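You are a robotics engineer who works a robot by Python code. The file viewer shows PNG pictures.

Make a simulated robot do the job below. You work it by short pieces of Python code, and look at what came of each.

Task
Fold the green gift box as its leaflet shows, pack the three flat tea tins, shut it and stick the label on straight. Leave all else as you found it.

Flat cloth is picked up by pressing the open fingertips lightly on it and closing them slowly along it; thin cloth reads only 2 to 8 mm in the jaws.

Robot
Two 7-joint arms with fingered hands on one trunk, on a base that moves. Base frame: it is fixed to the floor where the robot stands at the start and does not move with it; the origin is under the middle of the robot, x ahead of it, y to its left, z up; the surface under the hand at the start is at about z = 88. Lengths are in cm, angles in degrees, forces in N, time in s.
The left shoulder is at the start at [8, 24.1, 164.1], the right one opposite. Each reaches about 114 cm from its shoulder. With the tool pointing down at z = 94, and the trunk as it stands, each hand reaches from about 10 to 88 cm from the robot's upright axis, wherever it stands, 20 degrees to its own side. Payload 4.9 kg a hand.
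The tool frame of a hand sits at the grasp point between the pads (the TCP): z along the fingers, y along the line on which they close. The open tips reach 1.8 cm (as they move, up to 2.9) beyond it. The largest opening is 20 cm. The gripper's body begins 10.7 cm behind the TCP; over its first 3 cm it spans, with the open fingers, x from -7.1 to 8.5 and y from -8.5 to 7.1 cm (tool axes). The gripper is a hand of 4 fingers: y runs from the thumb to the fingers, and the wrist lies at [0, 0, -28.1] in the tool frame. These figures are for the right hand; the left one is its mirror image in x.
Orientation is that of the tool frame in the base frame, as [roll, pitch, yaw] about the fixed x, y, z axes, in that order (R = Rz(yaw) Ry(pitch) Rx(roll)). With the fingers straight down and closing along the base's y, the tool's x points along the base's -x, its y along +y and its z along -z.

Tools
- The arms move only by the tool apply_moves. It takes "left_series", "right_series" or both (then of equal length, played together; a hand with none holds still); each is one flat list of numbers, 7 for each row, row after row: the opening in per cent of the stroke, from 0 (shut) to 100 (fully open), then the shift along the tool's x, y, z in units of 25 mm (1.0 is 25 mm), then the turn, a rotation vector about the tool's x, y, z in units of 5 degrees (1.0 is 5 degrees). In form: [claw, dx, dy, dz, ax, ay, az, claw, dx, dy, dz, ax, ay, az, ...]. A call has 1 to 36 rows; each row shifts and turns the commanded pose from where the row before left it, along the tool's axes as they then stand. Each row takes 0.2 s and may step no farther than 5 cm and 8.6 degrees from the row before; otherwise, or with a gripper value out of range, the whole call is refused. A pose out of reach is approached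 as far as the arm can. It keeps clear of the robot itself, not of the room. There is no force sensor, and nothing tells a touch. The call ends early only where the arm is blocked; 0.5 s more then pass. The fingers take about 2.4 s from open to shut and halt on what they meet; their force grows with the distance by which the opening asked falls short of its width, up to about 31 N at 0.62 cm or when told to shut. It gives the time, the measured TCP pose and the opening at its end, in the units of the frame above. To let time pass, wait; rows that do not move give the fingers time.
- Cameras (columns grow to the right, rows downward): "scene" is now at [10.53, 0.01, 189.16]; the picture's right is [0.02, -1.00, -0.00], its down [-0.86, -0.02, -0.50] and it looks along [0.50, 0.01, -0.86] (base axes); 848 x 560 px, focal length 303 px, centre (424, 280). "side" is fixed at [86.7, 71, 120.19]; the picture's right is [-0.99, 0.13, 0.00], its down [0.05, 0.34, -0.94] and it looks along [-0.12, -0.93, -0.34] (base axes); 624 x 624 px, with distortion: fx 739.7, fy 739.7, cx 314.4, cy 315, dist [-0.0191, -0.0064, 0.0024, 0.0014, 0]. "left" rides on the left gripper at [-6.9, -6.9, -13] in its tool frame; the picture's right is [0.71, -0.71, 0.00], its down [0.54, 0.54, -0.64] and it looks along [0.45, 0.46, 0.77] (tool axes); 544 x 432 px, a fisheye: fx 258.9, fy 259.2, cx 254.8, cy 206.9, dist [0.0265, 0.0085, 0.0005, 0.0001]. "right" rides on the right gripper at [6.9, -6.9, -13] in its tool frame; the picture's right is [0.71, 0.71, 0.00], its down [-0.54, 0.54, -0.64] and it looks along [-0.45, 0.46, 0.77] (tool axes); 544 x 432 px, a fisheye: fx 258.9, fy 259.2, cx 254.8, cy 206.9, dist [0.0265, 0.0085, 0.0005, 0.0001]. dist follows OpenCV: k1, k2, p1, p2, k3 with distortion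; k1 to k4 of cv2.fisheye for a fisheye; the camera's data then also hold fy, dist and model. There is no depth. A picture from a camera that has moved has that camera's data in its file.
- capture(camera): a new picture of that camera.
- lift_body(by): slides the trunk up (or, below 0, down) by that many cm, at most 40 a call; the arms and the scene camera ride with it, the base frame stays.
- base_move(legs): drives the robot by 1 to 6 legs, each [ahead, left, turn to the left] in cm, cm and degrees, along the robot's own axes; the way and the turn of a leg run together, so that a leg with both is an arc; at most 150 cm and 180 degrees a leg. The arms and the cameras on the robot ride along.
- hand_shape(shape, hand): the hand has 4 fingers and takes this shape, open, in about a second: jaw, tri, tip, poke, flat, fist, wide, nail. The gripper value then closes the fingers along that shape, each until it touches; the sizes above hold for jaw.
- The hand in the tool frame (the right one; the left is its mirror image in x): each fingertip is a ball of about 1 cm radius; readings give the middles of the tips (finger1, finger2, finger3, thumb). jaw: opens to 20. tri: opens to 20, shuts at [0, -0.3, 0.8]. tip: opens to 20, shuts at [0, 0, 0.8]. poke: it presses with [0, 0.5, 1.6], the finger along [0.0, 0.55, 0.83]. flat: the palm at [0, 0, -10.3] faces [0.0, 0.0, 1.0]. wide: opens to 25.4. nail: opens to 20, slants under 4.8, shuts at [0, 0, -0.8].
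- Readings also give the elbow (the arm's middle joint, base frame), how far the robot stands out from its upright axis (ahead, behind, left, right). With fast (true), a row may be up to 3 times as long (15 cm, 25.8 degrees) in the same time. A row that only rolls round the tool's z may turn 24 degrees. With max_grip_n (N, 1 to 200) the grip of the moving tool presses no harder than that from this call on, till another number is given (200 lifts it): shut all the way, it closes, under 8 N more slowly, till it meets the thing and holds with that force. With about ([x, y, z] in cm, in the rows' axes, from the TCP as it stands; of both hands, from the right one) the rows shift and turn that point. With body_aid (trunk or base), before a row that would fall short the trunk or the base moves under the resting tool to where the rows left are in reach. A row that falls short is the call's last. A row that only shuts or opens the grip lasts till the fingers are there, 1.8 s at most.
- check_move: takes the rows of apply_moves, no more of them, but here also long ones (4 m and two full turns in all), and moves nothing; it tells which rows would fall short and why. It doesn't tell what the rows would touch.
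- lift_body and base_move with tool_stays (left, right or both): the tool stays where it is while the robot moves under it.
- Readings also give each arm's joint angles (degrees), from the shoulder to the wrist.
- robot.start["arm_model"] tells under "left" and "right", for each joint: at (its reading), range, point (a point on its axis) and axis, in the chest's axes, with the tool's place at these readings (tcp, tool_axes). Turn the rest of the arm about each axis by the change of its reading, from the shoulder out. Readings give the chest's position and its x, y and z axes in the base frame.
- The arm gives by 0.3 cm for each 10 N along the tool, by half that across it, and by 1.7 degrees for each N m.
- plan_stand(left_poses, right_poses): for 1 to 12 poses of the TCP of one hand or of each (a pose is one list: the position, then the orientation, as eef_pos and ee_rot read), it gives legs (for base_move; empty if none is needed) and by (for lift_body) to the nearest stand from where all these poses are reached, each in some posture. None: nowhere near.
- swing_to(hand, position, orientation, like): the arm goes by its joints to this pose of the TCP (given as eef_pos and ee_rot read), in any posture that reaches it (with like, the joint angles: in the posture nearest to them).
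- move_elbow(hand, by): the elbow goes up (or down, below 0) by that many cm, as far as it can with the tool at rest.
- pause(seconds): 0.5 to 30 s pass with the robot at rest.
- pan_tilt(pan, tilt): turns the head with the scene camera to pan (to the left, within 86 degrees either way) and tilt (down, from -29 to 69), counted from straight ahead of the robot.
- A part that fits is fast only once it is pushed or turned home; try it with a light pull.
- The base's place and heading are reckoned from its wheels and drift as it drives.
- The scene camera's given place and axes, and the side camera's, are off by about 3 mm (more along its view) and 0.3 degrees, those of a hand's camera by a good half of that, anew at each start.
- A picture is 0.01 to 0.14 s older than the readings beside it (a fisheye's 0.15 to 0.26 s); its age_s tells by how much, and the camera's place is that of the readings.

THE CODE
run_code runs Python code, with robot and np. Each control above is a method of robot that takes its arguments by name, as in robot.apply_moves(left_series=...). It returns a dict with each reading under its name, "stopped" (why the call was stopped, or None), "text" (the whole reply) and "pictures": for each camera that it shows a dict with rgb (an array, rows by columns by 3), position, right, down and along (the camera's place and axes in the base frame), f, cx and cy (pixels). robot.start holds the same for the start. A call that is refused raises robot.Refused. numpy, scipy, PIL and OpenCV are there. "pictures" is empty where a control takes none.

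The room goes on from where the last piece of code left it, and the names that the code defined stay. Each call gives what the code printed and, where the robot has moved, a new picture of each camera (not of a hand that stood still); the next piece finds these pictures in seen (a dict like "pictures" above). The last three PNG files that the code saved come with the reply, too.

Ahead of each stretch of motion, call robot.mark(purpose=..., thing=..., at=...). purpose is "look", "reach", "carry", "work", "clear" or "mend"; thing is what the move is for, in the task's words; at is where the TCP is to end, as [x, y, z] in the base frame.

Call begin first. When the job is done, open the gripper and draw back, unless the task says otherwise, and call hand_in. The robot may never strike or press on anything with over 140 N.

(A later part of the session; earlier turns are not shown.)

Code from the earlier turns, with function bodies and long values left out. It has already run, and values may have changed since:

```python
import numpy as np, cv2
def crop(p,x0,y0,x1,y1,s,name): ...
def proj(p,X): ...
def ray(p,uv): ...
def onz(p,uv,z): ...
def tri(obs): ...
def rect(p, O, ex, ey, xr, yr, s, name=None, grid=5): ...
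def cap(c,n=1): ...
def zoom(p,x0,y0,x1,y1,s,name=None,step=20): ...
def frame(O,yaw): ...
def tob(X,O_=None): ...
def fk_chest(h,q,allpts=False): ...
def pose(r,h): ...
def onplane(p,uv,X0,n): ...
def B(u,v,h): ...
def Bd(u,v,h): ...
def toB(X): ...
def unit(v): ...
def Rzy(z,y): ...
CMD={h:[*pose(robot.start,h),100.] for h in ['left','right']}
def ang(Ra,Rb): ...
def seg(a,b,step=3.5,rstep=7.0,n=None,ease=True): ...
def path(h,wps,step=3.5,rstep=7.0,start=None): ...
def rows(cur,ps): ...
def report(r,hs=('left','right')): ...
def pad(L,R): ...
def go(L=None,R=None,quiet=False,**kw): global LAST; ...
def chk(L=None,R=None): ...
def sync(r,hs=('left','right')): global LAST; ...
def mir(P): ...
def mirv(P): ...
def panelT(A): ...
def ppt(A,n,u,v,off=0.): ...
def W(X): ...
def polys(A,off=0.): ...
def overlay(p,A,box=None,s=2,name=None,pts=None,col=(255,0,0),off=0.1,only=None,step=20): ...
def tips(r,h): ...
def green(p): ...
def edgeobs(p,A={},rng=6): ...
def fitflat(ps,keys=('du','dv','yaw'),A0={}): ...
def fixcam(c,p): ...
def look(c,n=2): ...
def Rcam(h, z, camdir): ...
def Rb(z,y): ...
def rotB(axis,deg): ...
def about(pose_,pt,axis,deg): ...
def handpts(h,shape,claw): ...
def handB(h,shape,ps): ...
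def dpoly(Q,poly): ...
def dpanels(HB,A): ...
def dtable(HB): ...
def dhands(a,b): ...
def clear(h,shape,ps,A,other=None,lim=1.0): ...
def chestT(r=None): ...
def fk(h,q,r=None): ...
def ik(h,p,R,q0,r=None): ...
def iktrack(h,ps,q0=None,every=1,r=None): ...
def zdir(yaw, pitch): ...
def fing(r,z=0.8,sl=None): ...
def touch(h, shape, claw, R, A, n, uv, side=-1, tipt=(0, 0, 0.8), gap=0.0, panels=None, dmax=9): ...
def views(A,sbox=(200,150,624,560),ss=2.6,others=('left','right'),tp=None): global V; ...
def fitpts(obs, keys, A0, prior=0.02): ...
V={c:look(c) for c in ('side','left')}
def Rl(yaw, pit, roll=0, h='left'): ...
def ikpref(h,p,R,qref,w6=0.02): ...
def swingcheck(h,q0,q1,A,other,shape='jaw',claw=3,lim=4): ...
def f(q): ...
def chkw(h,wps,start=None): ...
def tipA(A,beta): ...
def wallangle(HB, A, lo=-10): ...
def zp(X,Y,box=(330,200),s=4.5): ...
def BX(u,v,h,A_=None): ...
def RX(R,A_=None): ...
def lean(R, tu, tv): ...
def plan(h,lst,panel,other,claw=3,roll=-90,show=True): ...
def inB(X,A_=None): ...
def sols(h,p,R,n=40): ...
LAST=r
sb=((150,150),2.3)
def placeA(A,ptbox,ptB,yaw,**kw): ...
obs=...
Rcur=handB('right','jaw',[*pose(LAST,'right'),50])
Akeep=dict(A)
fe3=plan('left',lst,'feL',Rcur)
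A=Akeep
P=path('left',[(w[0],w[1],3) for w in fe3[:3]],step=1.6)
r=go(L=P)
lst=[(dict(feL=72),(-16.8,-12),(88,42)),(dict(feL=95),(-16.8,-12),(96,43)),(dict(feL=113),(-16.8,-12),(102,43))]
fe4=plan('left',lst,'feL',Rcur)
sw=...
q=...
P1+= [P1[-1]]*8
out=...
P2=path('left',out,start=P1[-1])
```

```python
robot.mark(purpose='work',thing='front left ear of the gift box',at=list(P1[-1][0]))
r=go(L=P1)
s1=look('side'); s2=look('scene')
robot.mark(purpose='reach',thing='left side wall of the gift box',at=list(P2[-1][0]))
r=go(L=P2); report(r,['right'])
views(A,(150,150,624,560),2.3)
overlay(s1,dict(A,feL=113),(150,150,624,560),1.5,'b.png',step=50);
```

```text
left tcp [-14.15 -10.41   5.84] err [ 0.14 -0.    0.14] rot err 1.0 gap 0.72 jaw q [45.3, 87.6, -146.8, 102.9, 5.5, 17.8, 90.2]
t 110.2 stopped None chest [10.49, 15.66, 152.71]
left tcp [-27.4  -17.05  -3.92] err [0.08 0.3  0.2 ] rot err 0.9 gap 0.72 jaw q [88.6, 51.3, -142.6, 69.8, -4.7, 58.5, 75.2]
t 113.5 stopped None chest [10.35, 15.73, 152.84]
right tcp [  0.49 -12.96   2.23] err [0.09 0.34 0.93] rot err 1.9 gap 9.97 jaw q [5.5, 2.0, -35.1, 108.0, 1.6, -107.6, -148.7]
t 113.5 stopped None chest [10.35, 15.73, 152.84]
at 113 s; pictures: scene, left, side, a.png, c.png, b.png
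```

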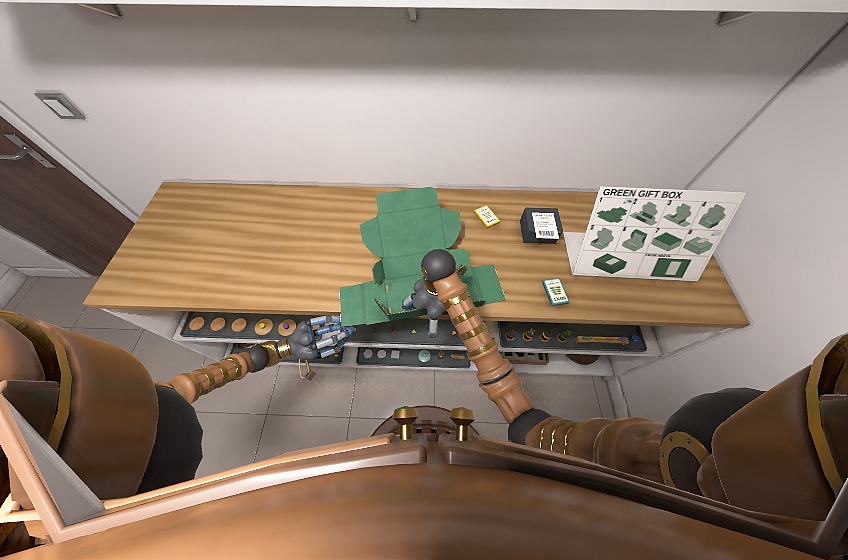

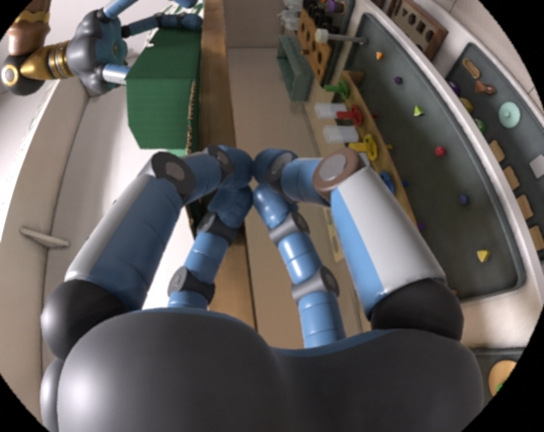

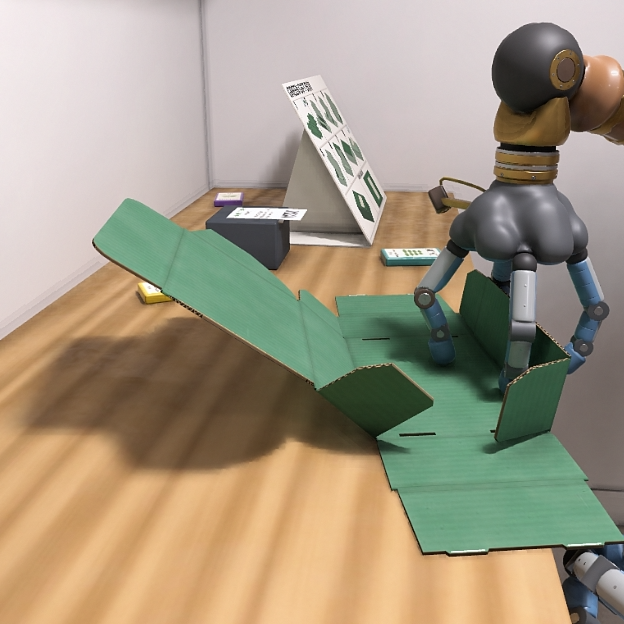

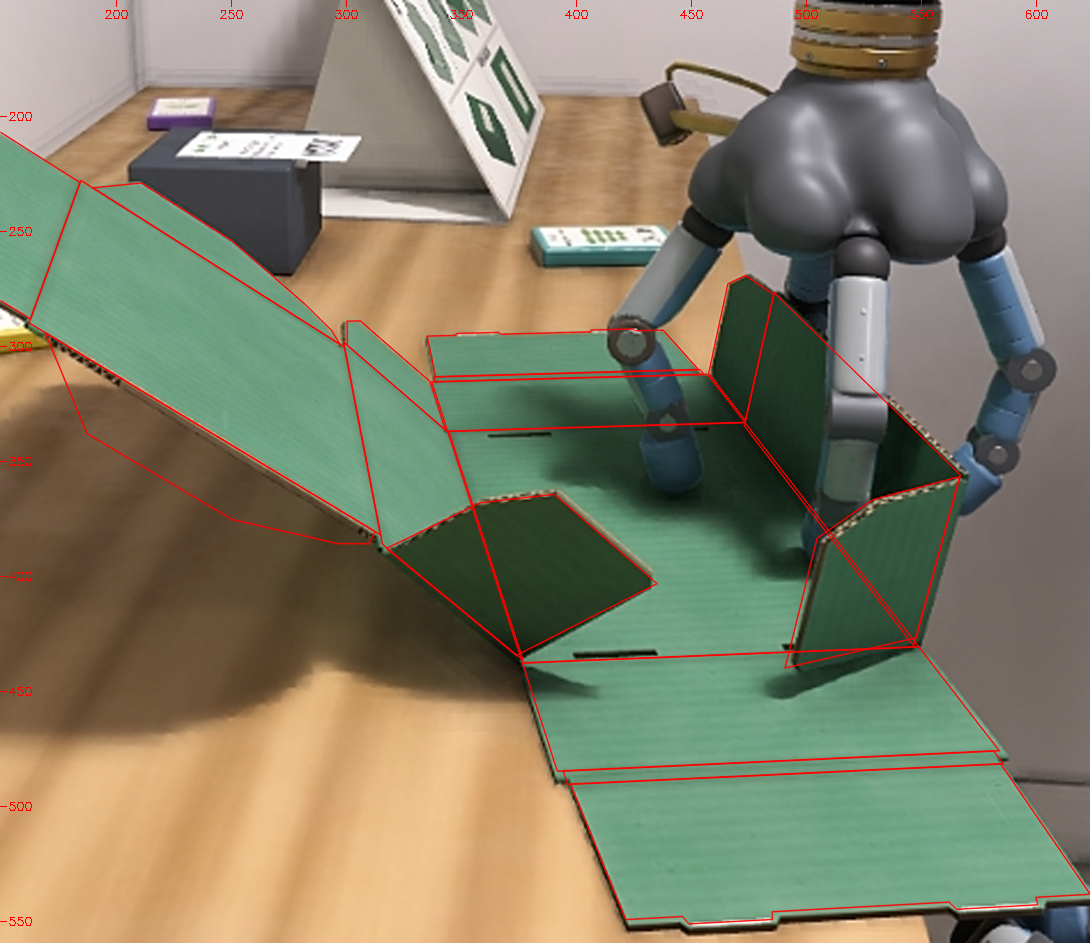

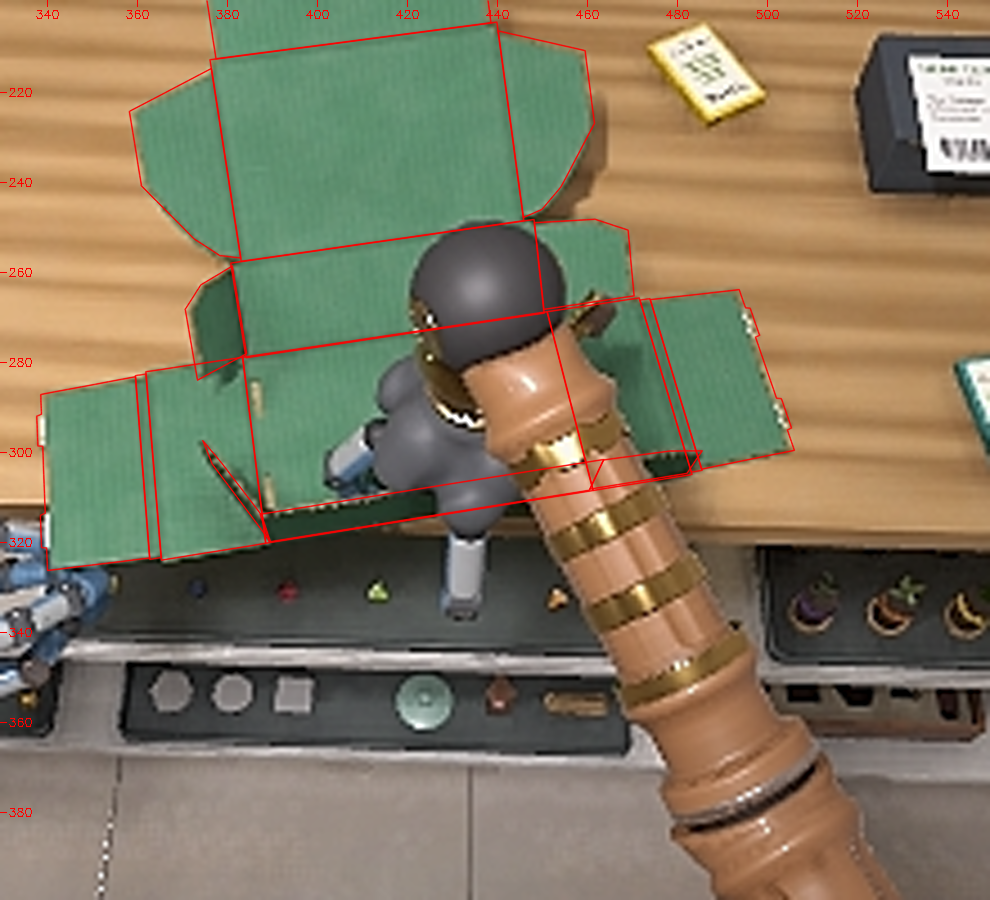

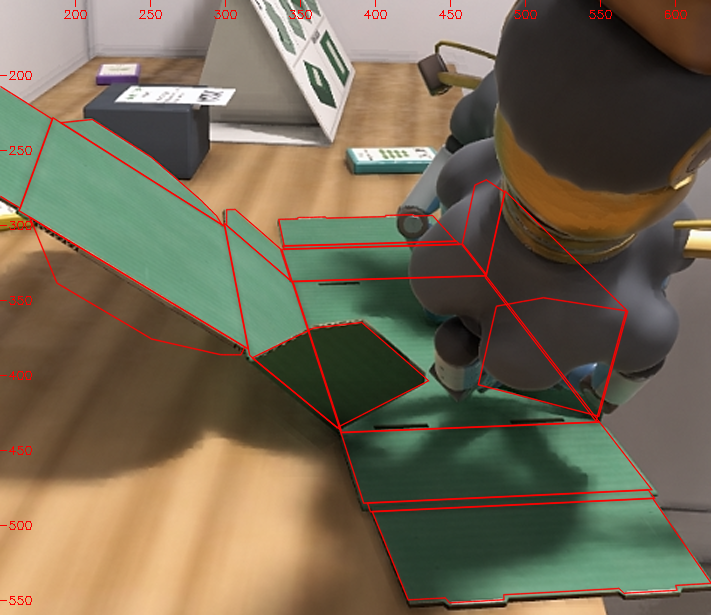

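```python
A['feL']=60
Rw=CMD['right'][1].copy()
for d in (12,16,20):
    ps=[B(0.45,-13.0,2.2),rotB((0,0,1),-d)@Rw,50]
    for fr in range(85,50,-1):
        if dpanels(handB('right','jaw',ps),dict(A,front=fr))['front'][0]<-0.2: break
    print(d,fr)
Ru=rotB((0,0,1),-17)@Rw
PR=path('right',[(B(0.4,-13.25,2.0),rotB((0,0,1),-3)@Rw,50,dict(n=1)),(B(0.4,-13.25,2.0),Ru,50,dict(n=2)),(B(0.4,-13.3,1.3),Ru,50,dict(n=1))])
PL=path('left',[(sw[0][0],sw[0][1],3,dict(n=3)),(sw[1][0],sw[1][1],3,dict(n=2))]+[(w[0],w[1],3) for w in sw[2:5]],step=1.7)
for w in PL: print(inB(w[0]).round(1),dtable(handB('left','jaw',w)))
robot.mark(purpose='work',thing='left side wall of the gift box',at=list(sw[-1][0]))
r=go(L=PL,R=PR)
views(dict(A,sL=55,front=66),(150,150,624,560),2.3)
```

```text
12 68
16 64
20 60
[-26.3  -6.8  -3.8] (np.float64(2.0440116777674997), np.str_('f2d'))
[-26.3  -6.8  -3.5] (np.float64(2.0440116777674997), np.str_('f2d'))
[-26.3  -6.8  -3.2] (np.float64(2.0440116777674997), np.str_('f2d'))
[-26.2  -6.6  -1.9] (np.float64(1.8807393877820497), np.str_('f2d'))
[-26.1  -6.5  -0.5] (np.float64(1.9265338649231487), np.str_('f3d'))
[-25.9  -6.1   1. ] (np.float64(1.5384002539196913), np.str_('f3d'))
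[-25.7  -5.8   2.5] (np.float64(1.2893282801298627), np.str_('f3m'))
[-25.1  -5.    3.5] (np.float64(0.5761961012610033), np.str_('f3p'))
[-24.6  -4.3   4.4] (np.float64(0.9545825306025926), np.str_('f3p'))
[-24.   -3.6   5.3] (np.float64(2.0111205436490875), np.str_('f3p'))
[-23.2  -2.9   6.1] (np.float64(2.8210553206834588), np.str_('f3p'))
[-22.3  -2.3   6.9] (np.float64(3.63062059497432), np.str_('f3p'))
[-21.5  -1.7   7.6] (np.float64(4.439797883860851), np.str_('f3p'))
[-20.6  -1.    8.4] (np.float64(5.248568852399518), np.str_('f3p'))
left tcp [-22.83 -10.46   8.59] err [0.28 0.09 0.21] rot err 0.8 gap 0.72 jaw q [75.1, 70.1, -137.7, 92.5, -5.9, 41.7, 89.1]
right tcp [  0.51 -12.98   2.24] err [0.11 0.32 0.94] rot err 1.7 gap 9.89 jaw q [4.7, 1.9, -34.5, 107.9, 1.1, -107.7, -131.9]
t 117.5 stopped None chest [10.5, 15.88, 153.05]
at 118 s; pictures: scene, right, left, side, a.png, b.png, c.png
```

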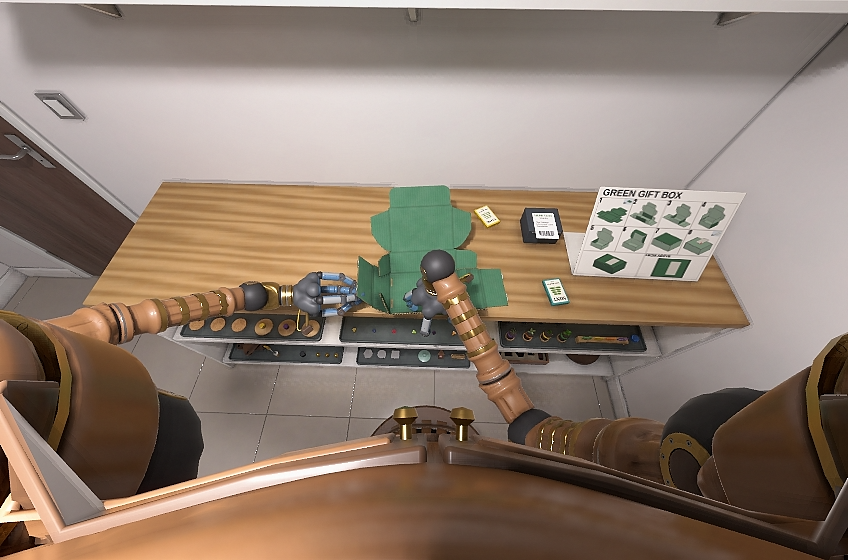

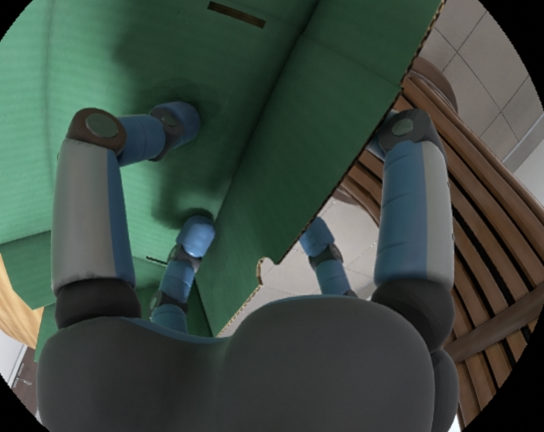

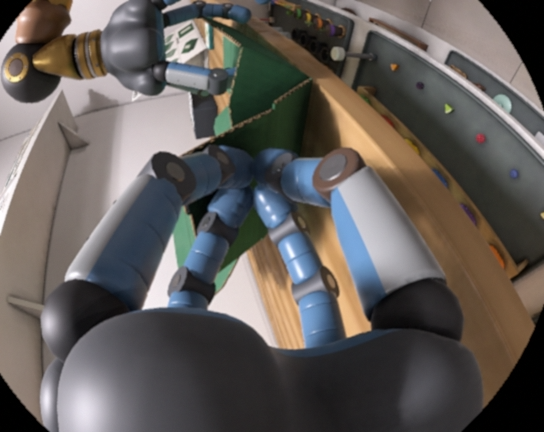

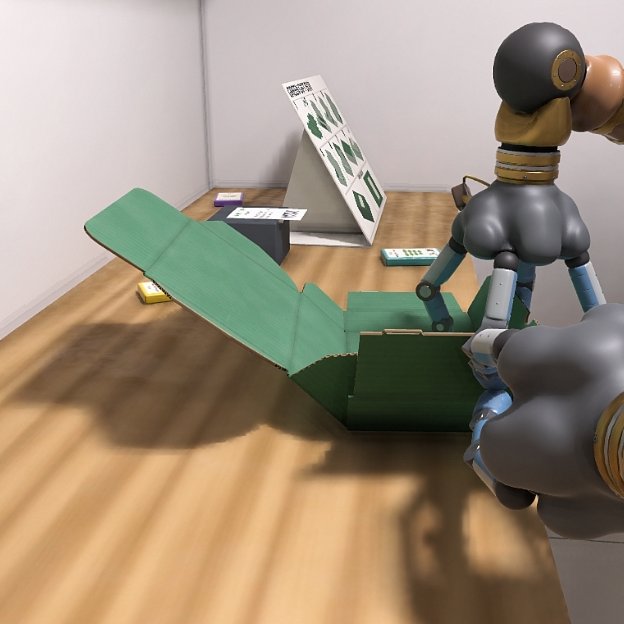

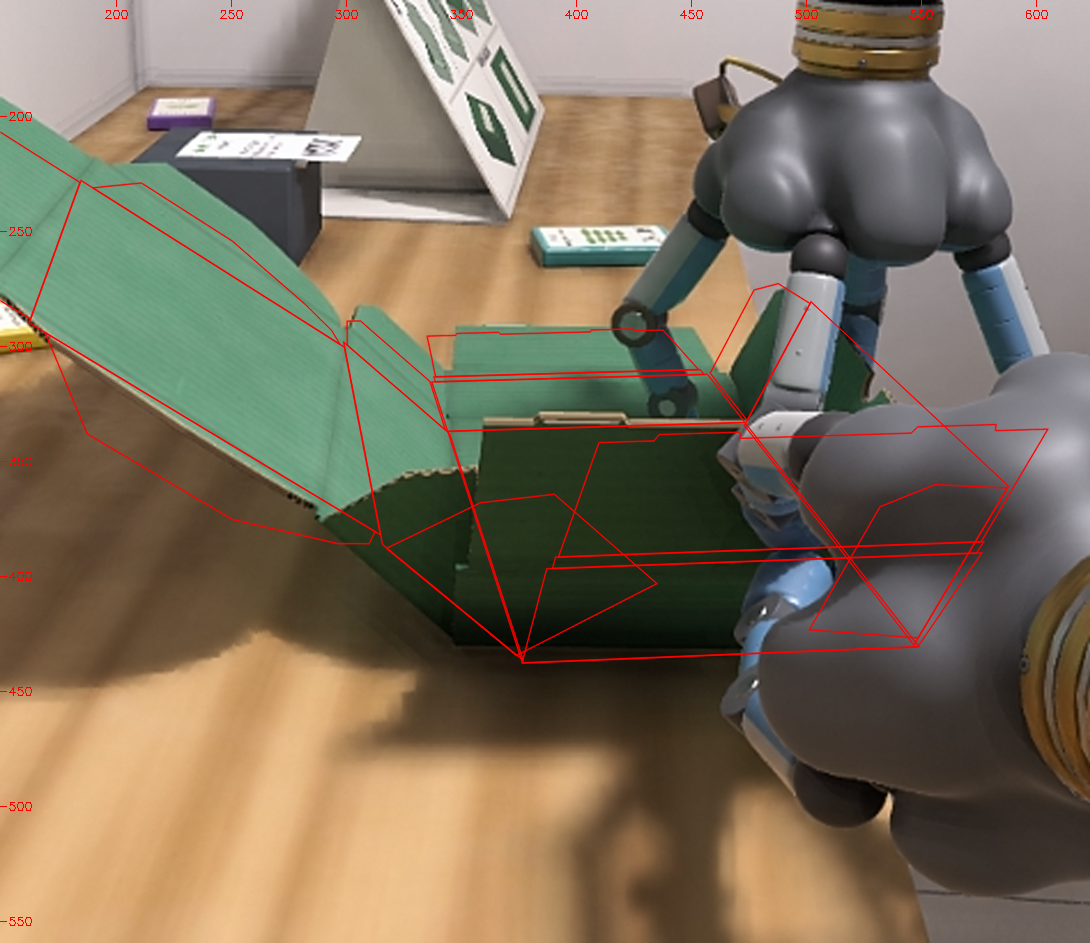

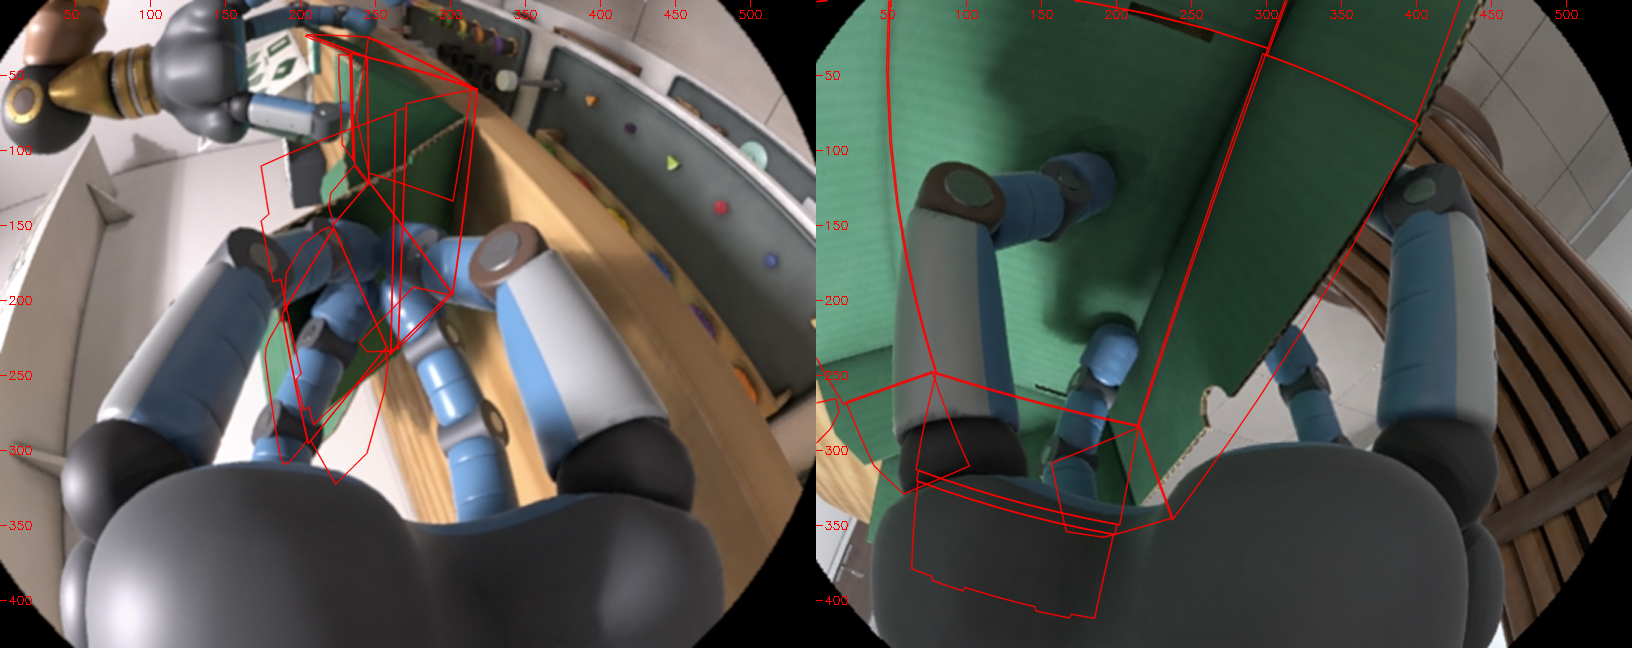

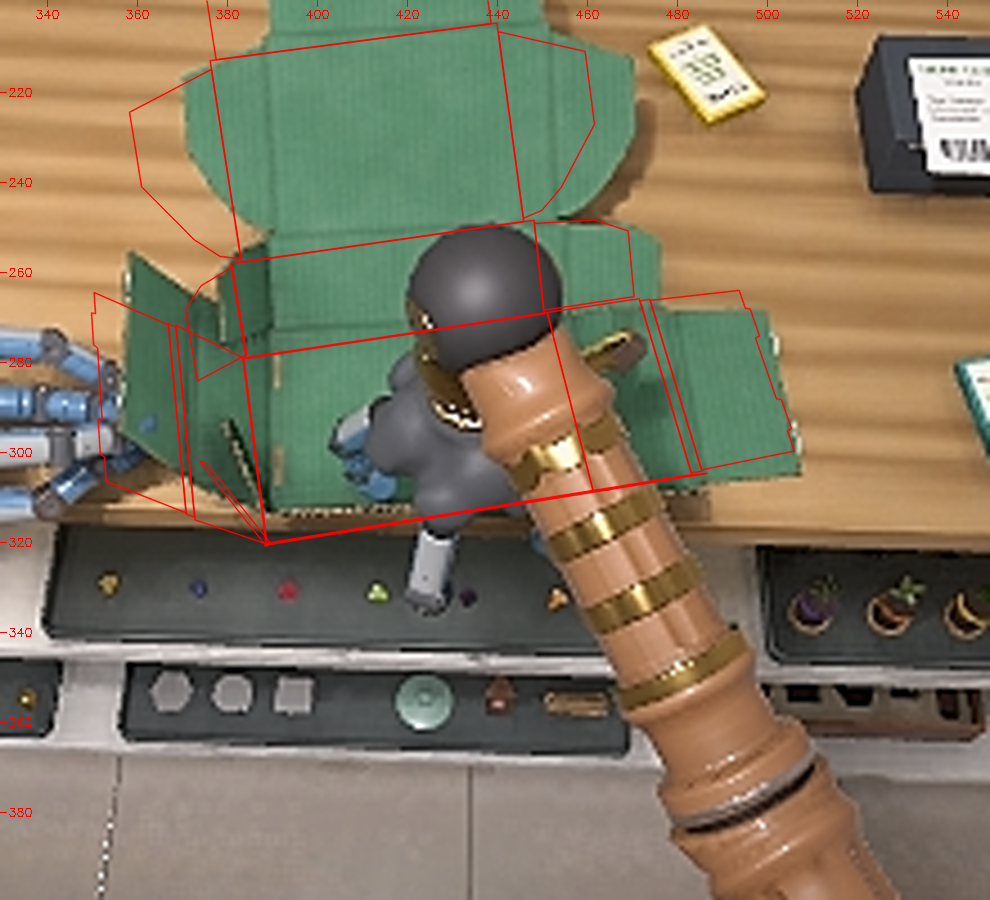

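```python
obs=[(V['side'],'iL',(-27.1,7.1),zp(484,423,*sb)),(V['side'],'sL',(-19.2,7.7),zp(456,567,*sb)),(V['side'],'sL',(-11.85,7.7),zp(453,645,*sb)),
(V['scene'],'iL',(-27.1,7.1),zp(131,252)),(V['scene'],'iL',(-27.1,-7.1),zp(122,431)),(V['scene'],'iR',(27.1,-7.1),zp(802,472)),(V['scene'],'iR',(27.1,7.1),zp(768,310)),(V['scene'],'base',(-11.25,4.05),zp(277,372)),(V['scene'],'base',(-11.25,-4.05),zp(277,467)),
(V['side'],'back',(-11.6,15.05),zp(321,518,*sb)),(V['side'],'beL',(-16.3,14.4),zp(410,472,*sb)),(V['side'],'lid',(10.8,30.05),zp(93,157,*sb)),(V['side'],'iR',(27.1,7.1),zp(456,326,*sb)),(V['side'],'iR',(27.1,-7.1),zp(694,328,*sb)),(V['scene'],'feL',(-18.8,-13.2),zp(226,422)),(V['scene'],'front',(-11.6,-14.9),zp(265,515))]
A=fitpts(obs,['du','dv','yaw','back','lid','beL','front','feL','sL','pL'],dict(A,front=68,sL=50,pL=5,yaw=4)); print(A)
print(clear('left','jaw',[*pose(LAST,'left'),3],A),'|',clear('right','jaw',[*pose(LAST,'right'),50],A))
print(inB(tips(LAST,'right')).round(1))
views(A,(150,150,624,560),2.3)
zoom(V['left'],150,0,400,300,3,'b.png');
```

```text
resid [-0.3 -0.9  1.2  0.3  0.7 -2.  -1.8 -0.7 -2.   0.4  0.6  0.3 -0.1 -0.5
 -0.6 -0.6 -0.4 -0.2 -1.2 -1.2 -0.1 -0.   0.9  0.6 -0.3  0.4 -1.   0.5
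 -0.4 -0.9 -0.7  0.7]
{'du': -2.2, 'dv': -4.09, 'yaw': 5.47, 'front': 63.41, 'back': 44.44, 'lid': -8.83, 'beL': 66.5, 'feL': 71.0, 'sL': 48.71, 'pL': 13.31}
 iL:0.0(f1d@-23.9,-5.2-) |  base:0.2(thd@4.1,-3.5+) front:0.1(f1m@9.1,-15.2-) table:0.5(thd)
[[  7.4 -11.3   1.3]
 [ -0.4 -14.5   1.3]
 [ -3.6  -6.9   1.5]
 [  4.   -3.6   1.5]]
at 118 s; pictures: a.png, c.png, b.png
```

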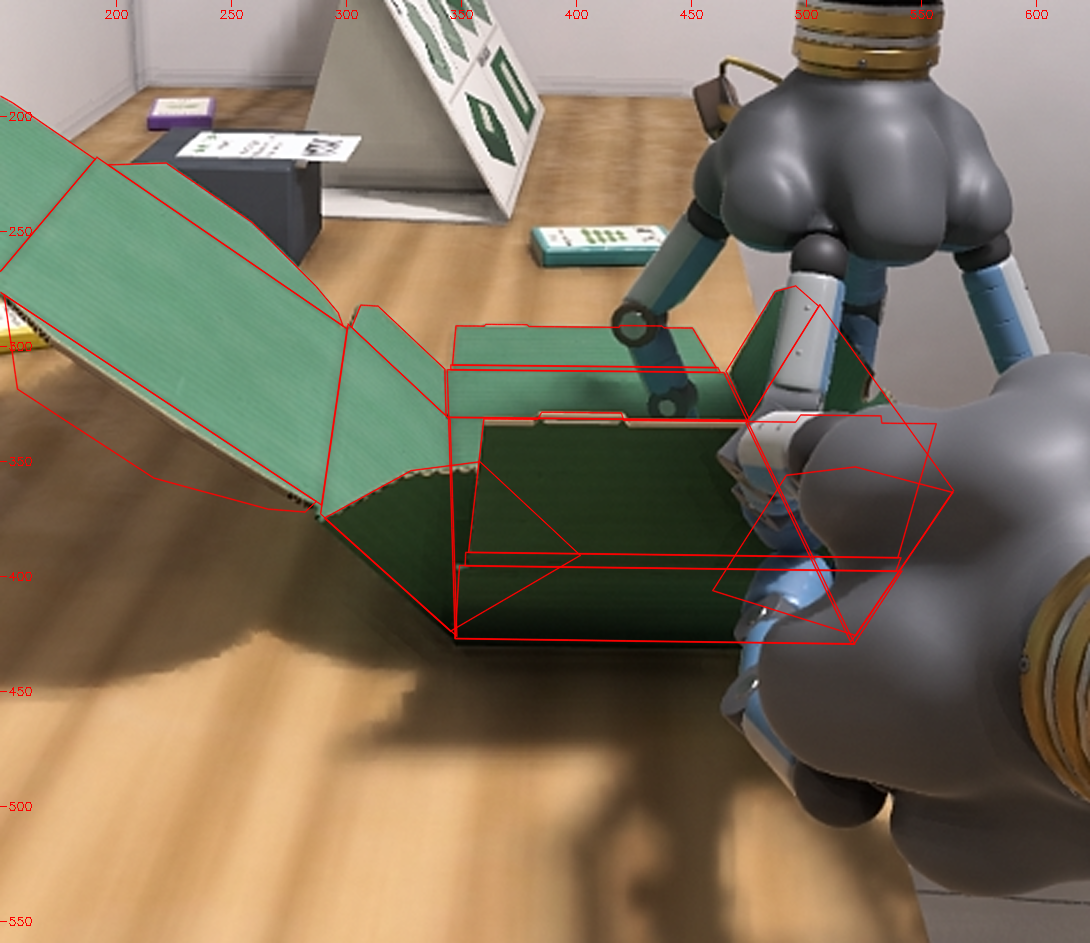

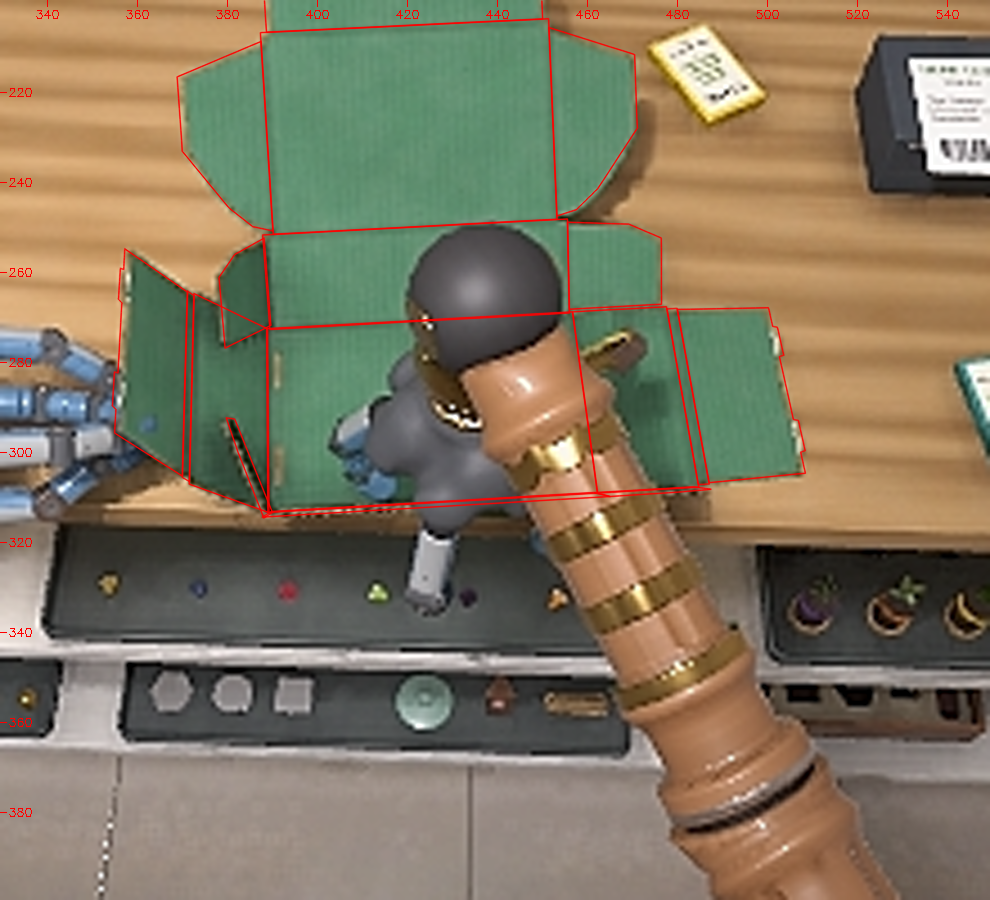

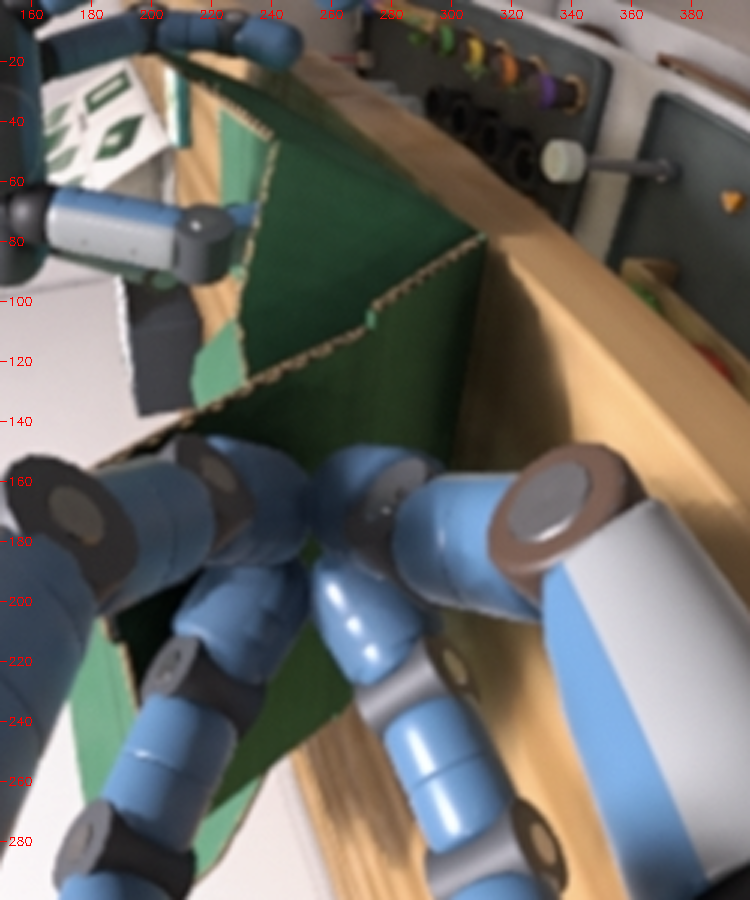

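```python
Rcur=handB('right','jaw',[*pose(LAST,'right'),50])
sw2=plan('left',[(dict(sL=62,pL=12,beL=74,feL=78),(-22.3,-3),(86,18)),(dict(sL=78,pL=10,beL=84,feL=85),(-21,-1.5),(88,20)),(dict(sL=92,pL=8,beL=93,feL=93),(-20.3,-1),(90,22)),(dict(sL=104,pL=8,beL=104,feL=102),(-20.1,-1),(90,24))],'iL',Rcur)
print(clear('right','jaw',[*pose(LAST,'right'),50],dict(A,sL=104,pL=14,beL=104,feL=102),None,3))
print(chkw('left',[(w[0],w[1],3) for w in sw2]))
PL=path('left',[(w[0],w[1],3) for w in sw2],step=1.5); PL+=[PL[-1]]*4
robot.mark(purpose='work',thing='left side wall of the gift box',at=list(sw2[-1][0]))
r=go(L=PL); report(r,['right'])
views(dict(A,sL=104,pL=8,beL=104,feL=102),(150,150,624,560),2.3)
```

```text
{'sL': 62, 'pL': 12, 'beL': 74, 'feL': 78} 1.7 [-18.6  -3.1   9.4]  iL:-0.0(f1d@-23.0,-3.9-) hands:10.2(f1d/f3p)
{'sL': 78, 'pL': 10, 'beL': 84, 'feL': 85} 1.5 [-15.7  -1.5   9.3]  sL:0.9(thd@-20.5,-2.4-) pL:0.6(thd@-20.1,-2.4-) iL:-0.0(f1d@-21.9,-2.4-) hands:7.9(f1d/f3p)
{'sL': 92, 'pL': 8, 'beL': 93, 'feL': 93} 1.4 [-13.5  -1.    9.1]  sL:0.4(f3d@-19.6,-0.1-) pL:0.4(f3d@-19.4,-0.1-) iL:-0.0(f1d@-21.2,-1.9-) hands:6.1(f1d/f3p)
{'sL': 104, 'pL': 8, 'beL': 104, 'feL': 102} 1.2 [-11.6  -1.    8.9]  feL:0.7(thd@-20.1,-11.9-) sL:0.1(thd@-19.4,-1.9-) pL:0.1(thd@-19.2,-1.9-) iL:-0.0(f1d@-21.0,-1.9-) hands:4.6(f1d/f3p)
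 base:0.2(thd@4.1,-3.5+) front:0.1(f1m@9.1,-15.2-) feR:1.5(f1p@9.3,-16.1-) pL:2.9(f3p@-21.6,-6.2+) iL:1.7(f3p@-28.0,-7.2+) table:0.5(thd)
every row is in reach
left tcp [-13.52  -6.16   9.02] err [0.16 0.03 0.14] rot err 0.9 gap 0.72 jaw q [59.2, 72.6, -134.4, 92.4, -7.7, 34.8, 96.7]
t 120.5 stopped None chest [10.48, 15.79, 153.05]
right tcp [  0.48 -12.99   2.25] err [0.08 0.31 0.95] rot err 1.8 gap 9.91 jaw q [4.7, 1.8, -34.5, 108.0, 1.1, -107.6, -131.8]
t 120.5 stopped None chest [10.48, 15.79, 153.05]
at 121 s; pictures: scene, left, side, a.png, b.png, c.png
```

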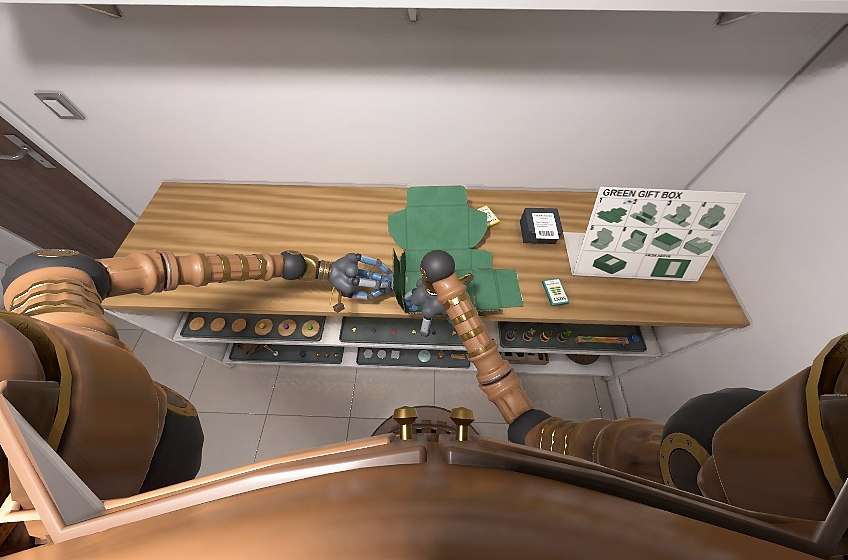

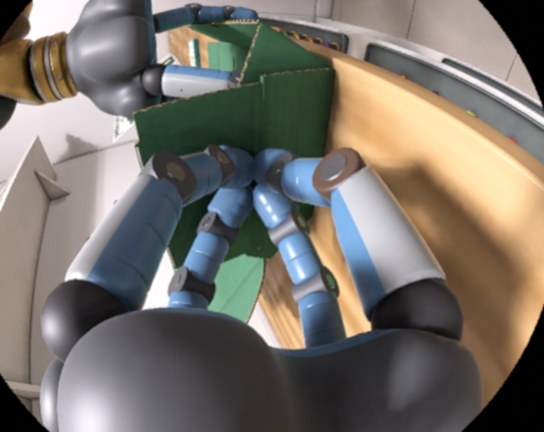

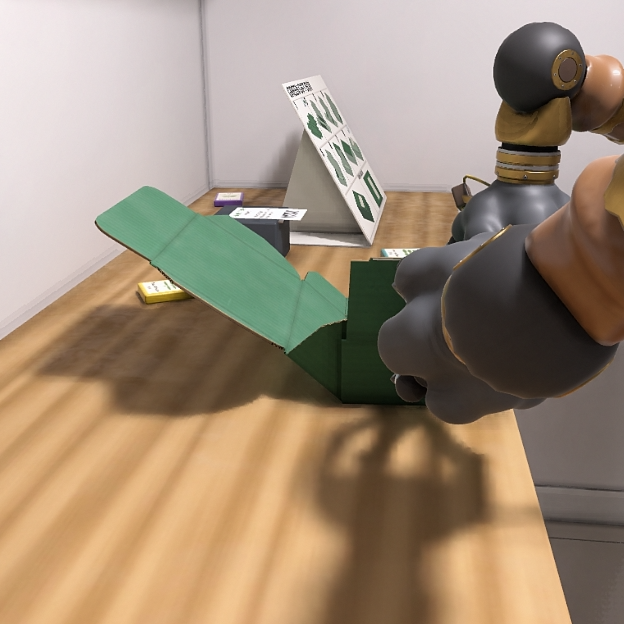

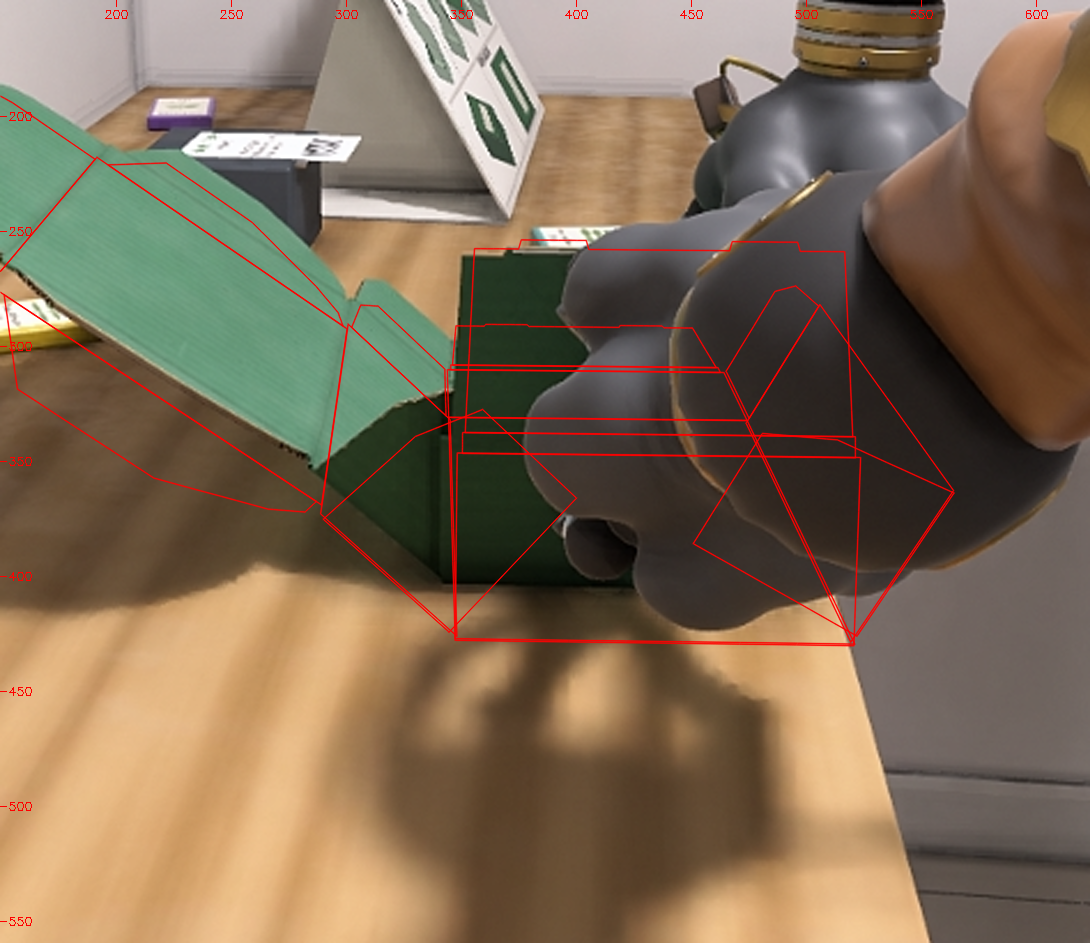

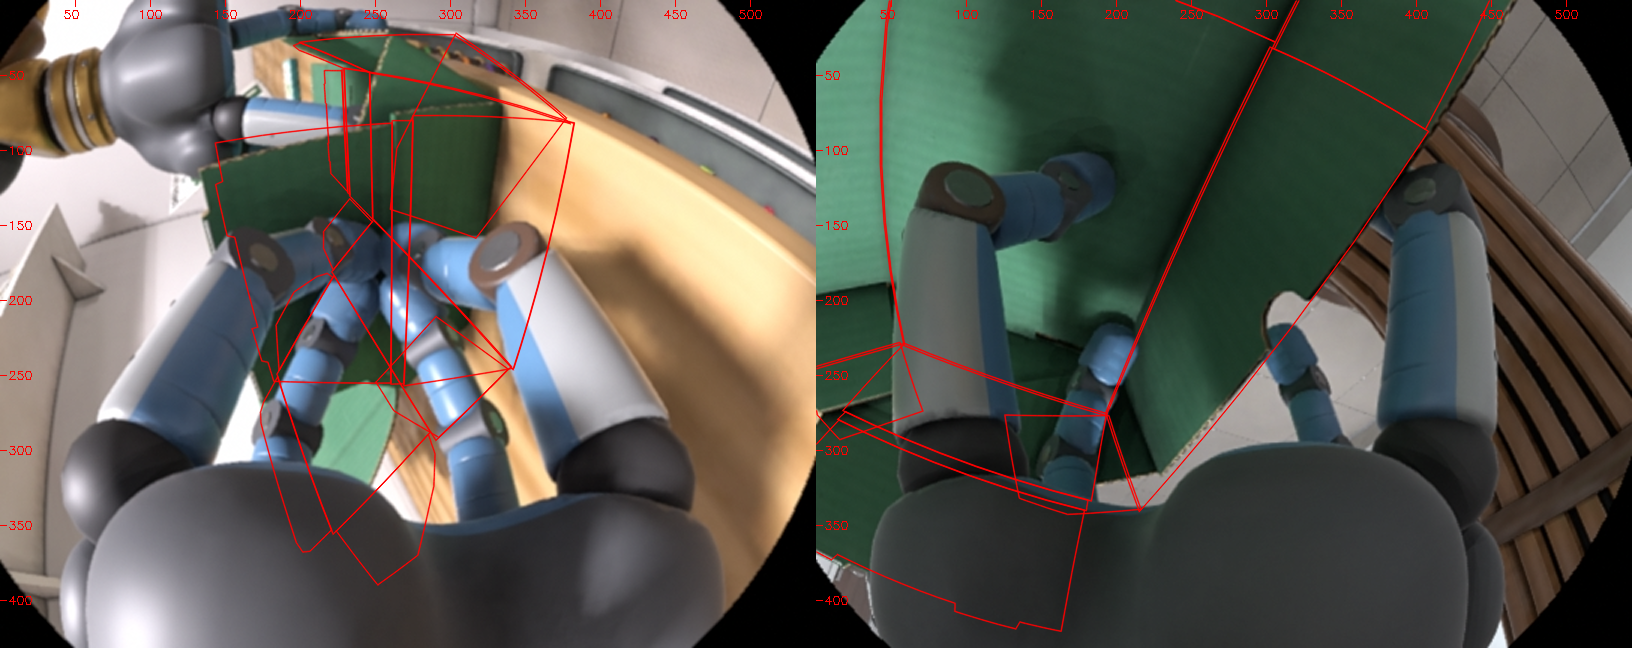

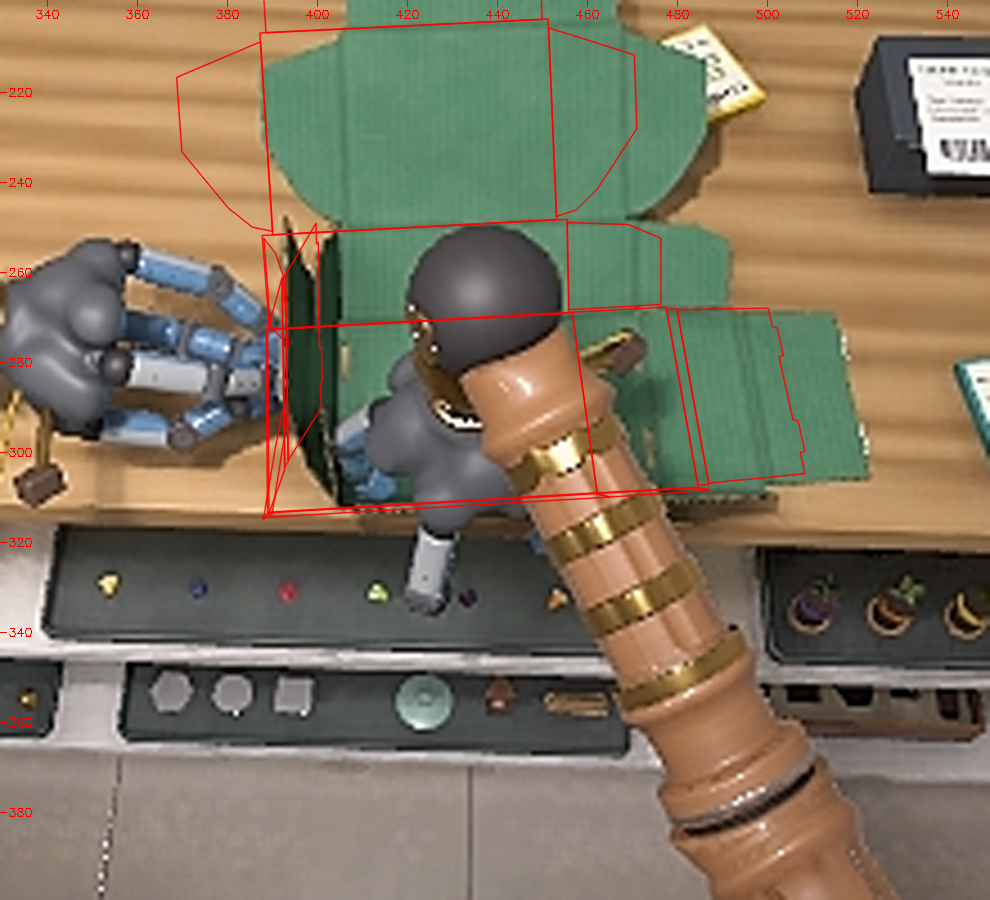

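```python
obs=[(V['side'],'iL',(-27.1,7.1),zp(461,255,*sb)),(V['side'],'sL',(-19.2,7.7),zp(441,435,*sb)),(V['side'],'sL',(-11.85,7.7),zp(443,582,*sb)),
(V['scene'],'iL',(-27.1,7.1),zp(286,218)),(V['scene'],'iR',(27.1,-7.1),zp(868,479)),(V['scene'],'iR',(27.1,7.1),zp(836,312)),(V['scene'],'base',(-11.25,4.05),zp(345,361)),(V['scene'],'base',(11.25,-4.05),zp(650,446)),(V['scene'],'base',(-11.85,-7.7),zp(338,505)),
(V['side'],'back',(-11.6,15.05),zp(312,467,*sb)),(V['side'],'beL',(-16.3,14.4),zp(394,406,*sb)),(V['scene'],'feR',(18.8,-13.2),zp(776,494)),
(V['left'],'sL',(-11.85,-7.7),np.array([501,104])/1.5),(V['left'],'sL',(-19.2,-7.7),np.array([392,114])/1.5),(V['left'],'iL',(-27.1,-7.1),np.array([200,168])/1.5)]
A=fitpts(obs,['du','dv','yaw','back','beL','front','sL','pL'],dict(A,du=3,sL=82,pL=5,beL=85,feL=85)); print(A)
print(clear('left','jaw',[*pose(LAST,'left'),3],A),'|',clear('right','jaw',[*pose(LAST,'right'),50],A))
print(inB(tips(LAST,'right')).round(1), inB(pose(LAST,'right')[0]))
views(A,(150,150,624,560),2.3)
```

```text
resid [ 2.1 -2.5  2.7 -0.9  0.9 -1.5 -1.  -0.7  1.3 -1.1 -0.1 -0.8 -0.4  0.3
  0.3 -0.1 -0.2 -0.  -0.6  0.5  0.7  0.2  1.6 -0.1  0.7  1.   0.3  1.6
  1.3  1.1]
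{'du': 2.93, 'dv': -3.48, 'yaw': 4.46, 'front': 60.37, 'back': 40.63, 'lid': -8.83, 'beL': 79.76, 'feL': 85, 'sL': 77.52, 'pL': 4.31}
 iL:0.5(f1d@-21.7,-2.3-) |  base:0.2(thd@-1.0,-3.7+) front:-0.2(f1m@4.1,-15.3-) feL:0.1(f3p@-16.2,-13.6+) table:0.5(thd)
[[  2.4 -11.4   1.3]
 [ -5.4 -14.7   1.3]
 [ -8.7  -7.2   1.5]
 [ -1.1  -3.8   1.6]] [-3.18559797 -9.28756051  2.25      ]
at 121 s; pictures: a.png, b.png, c.png
```

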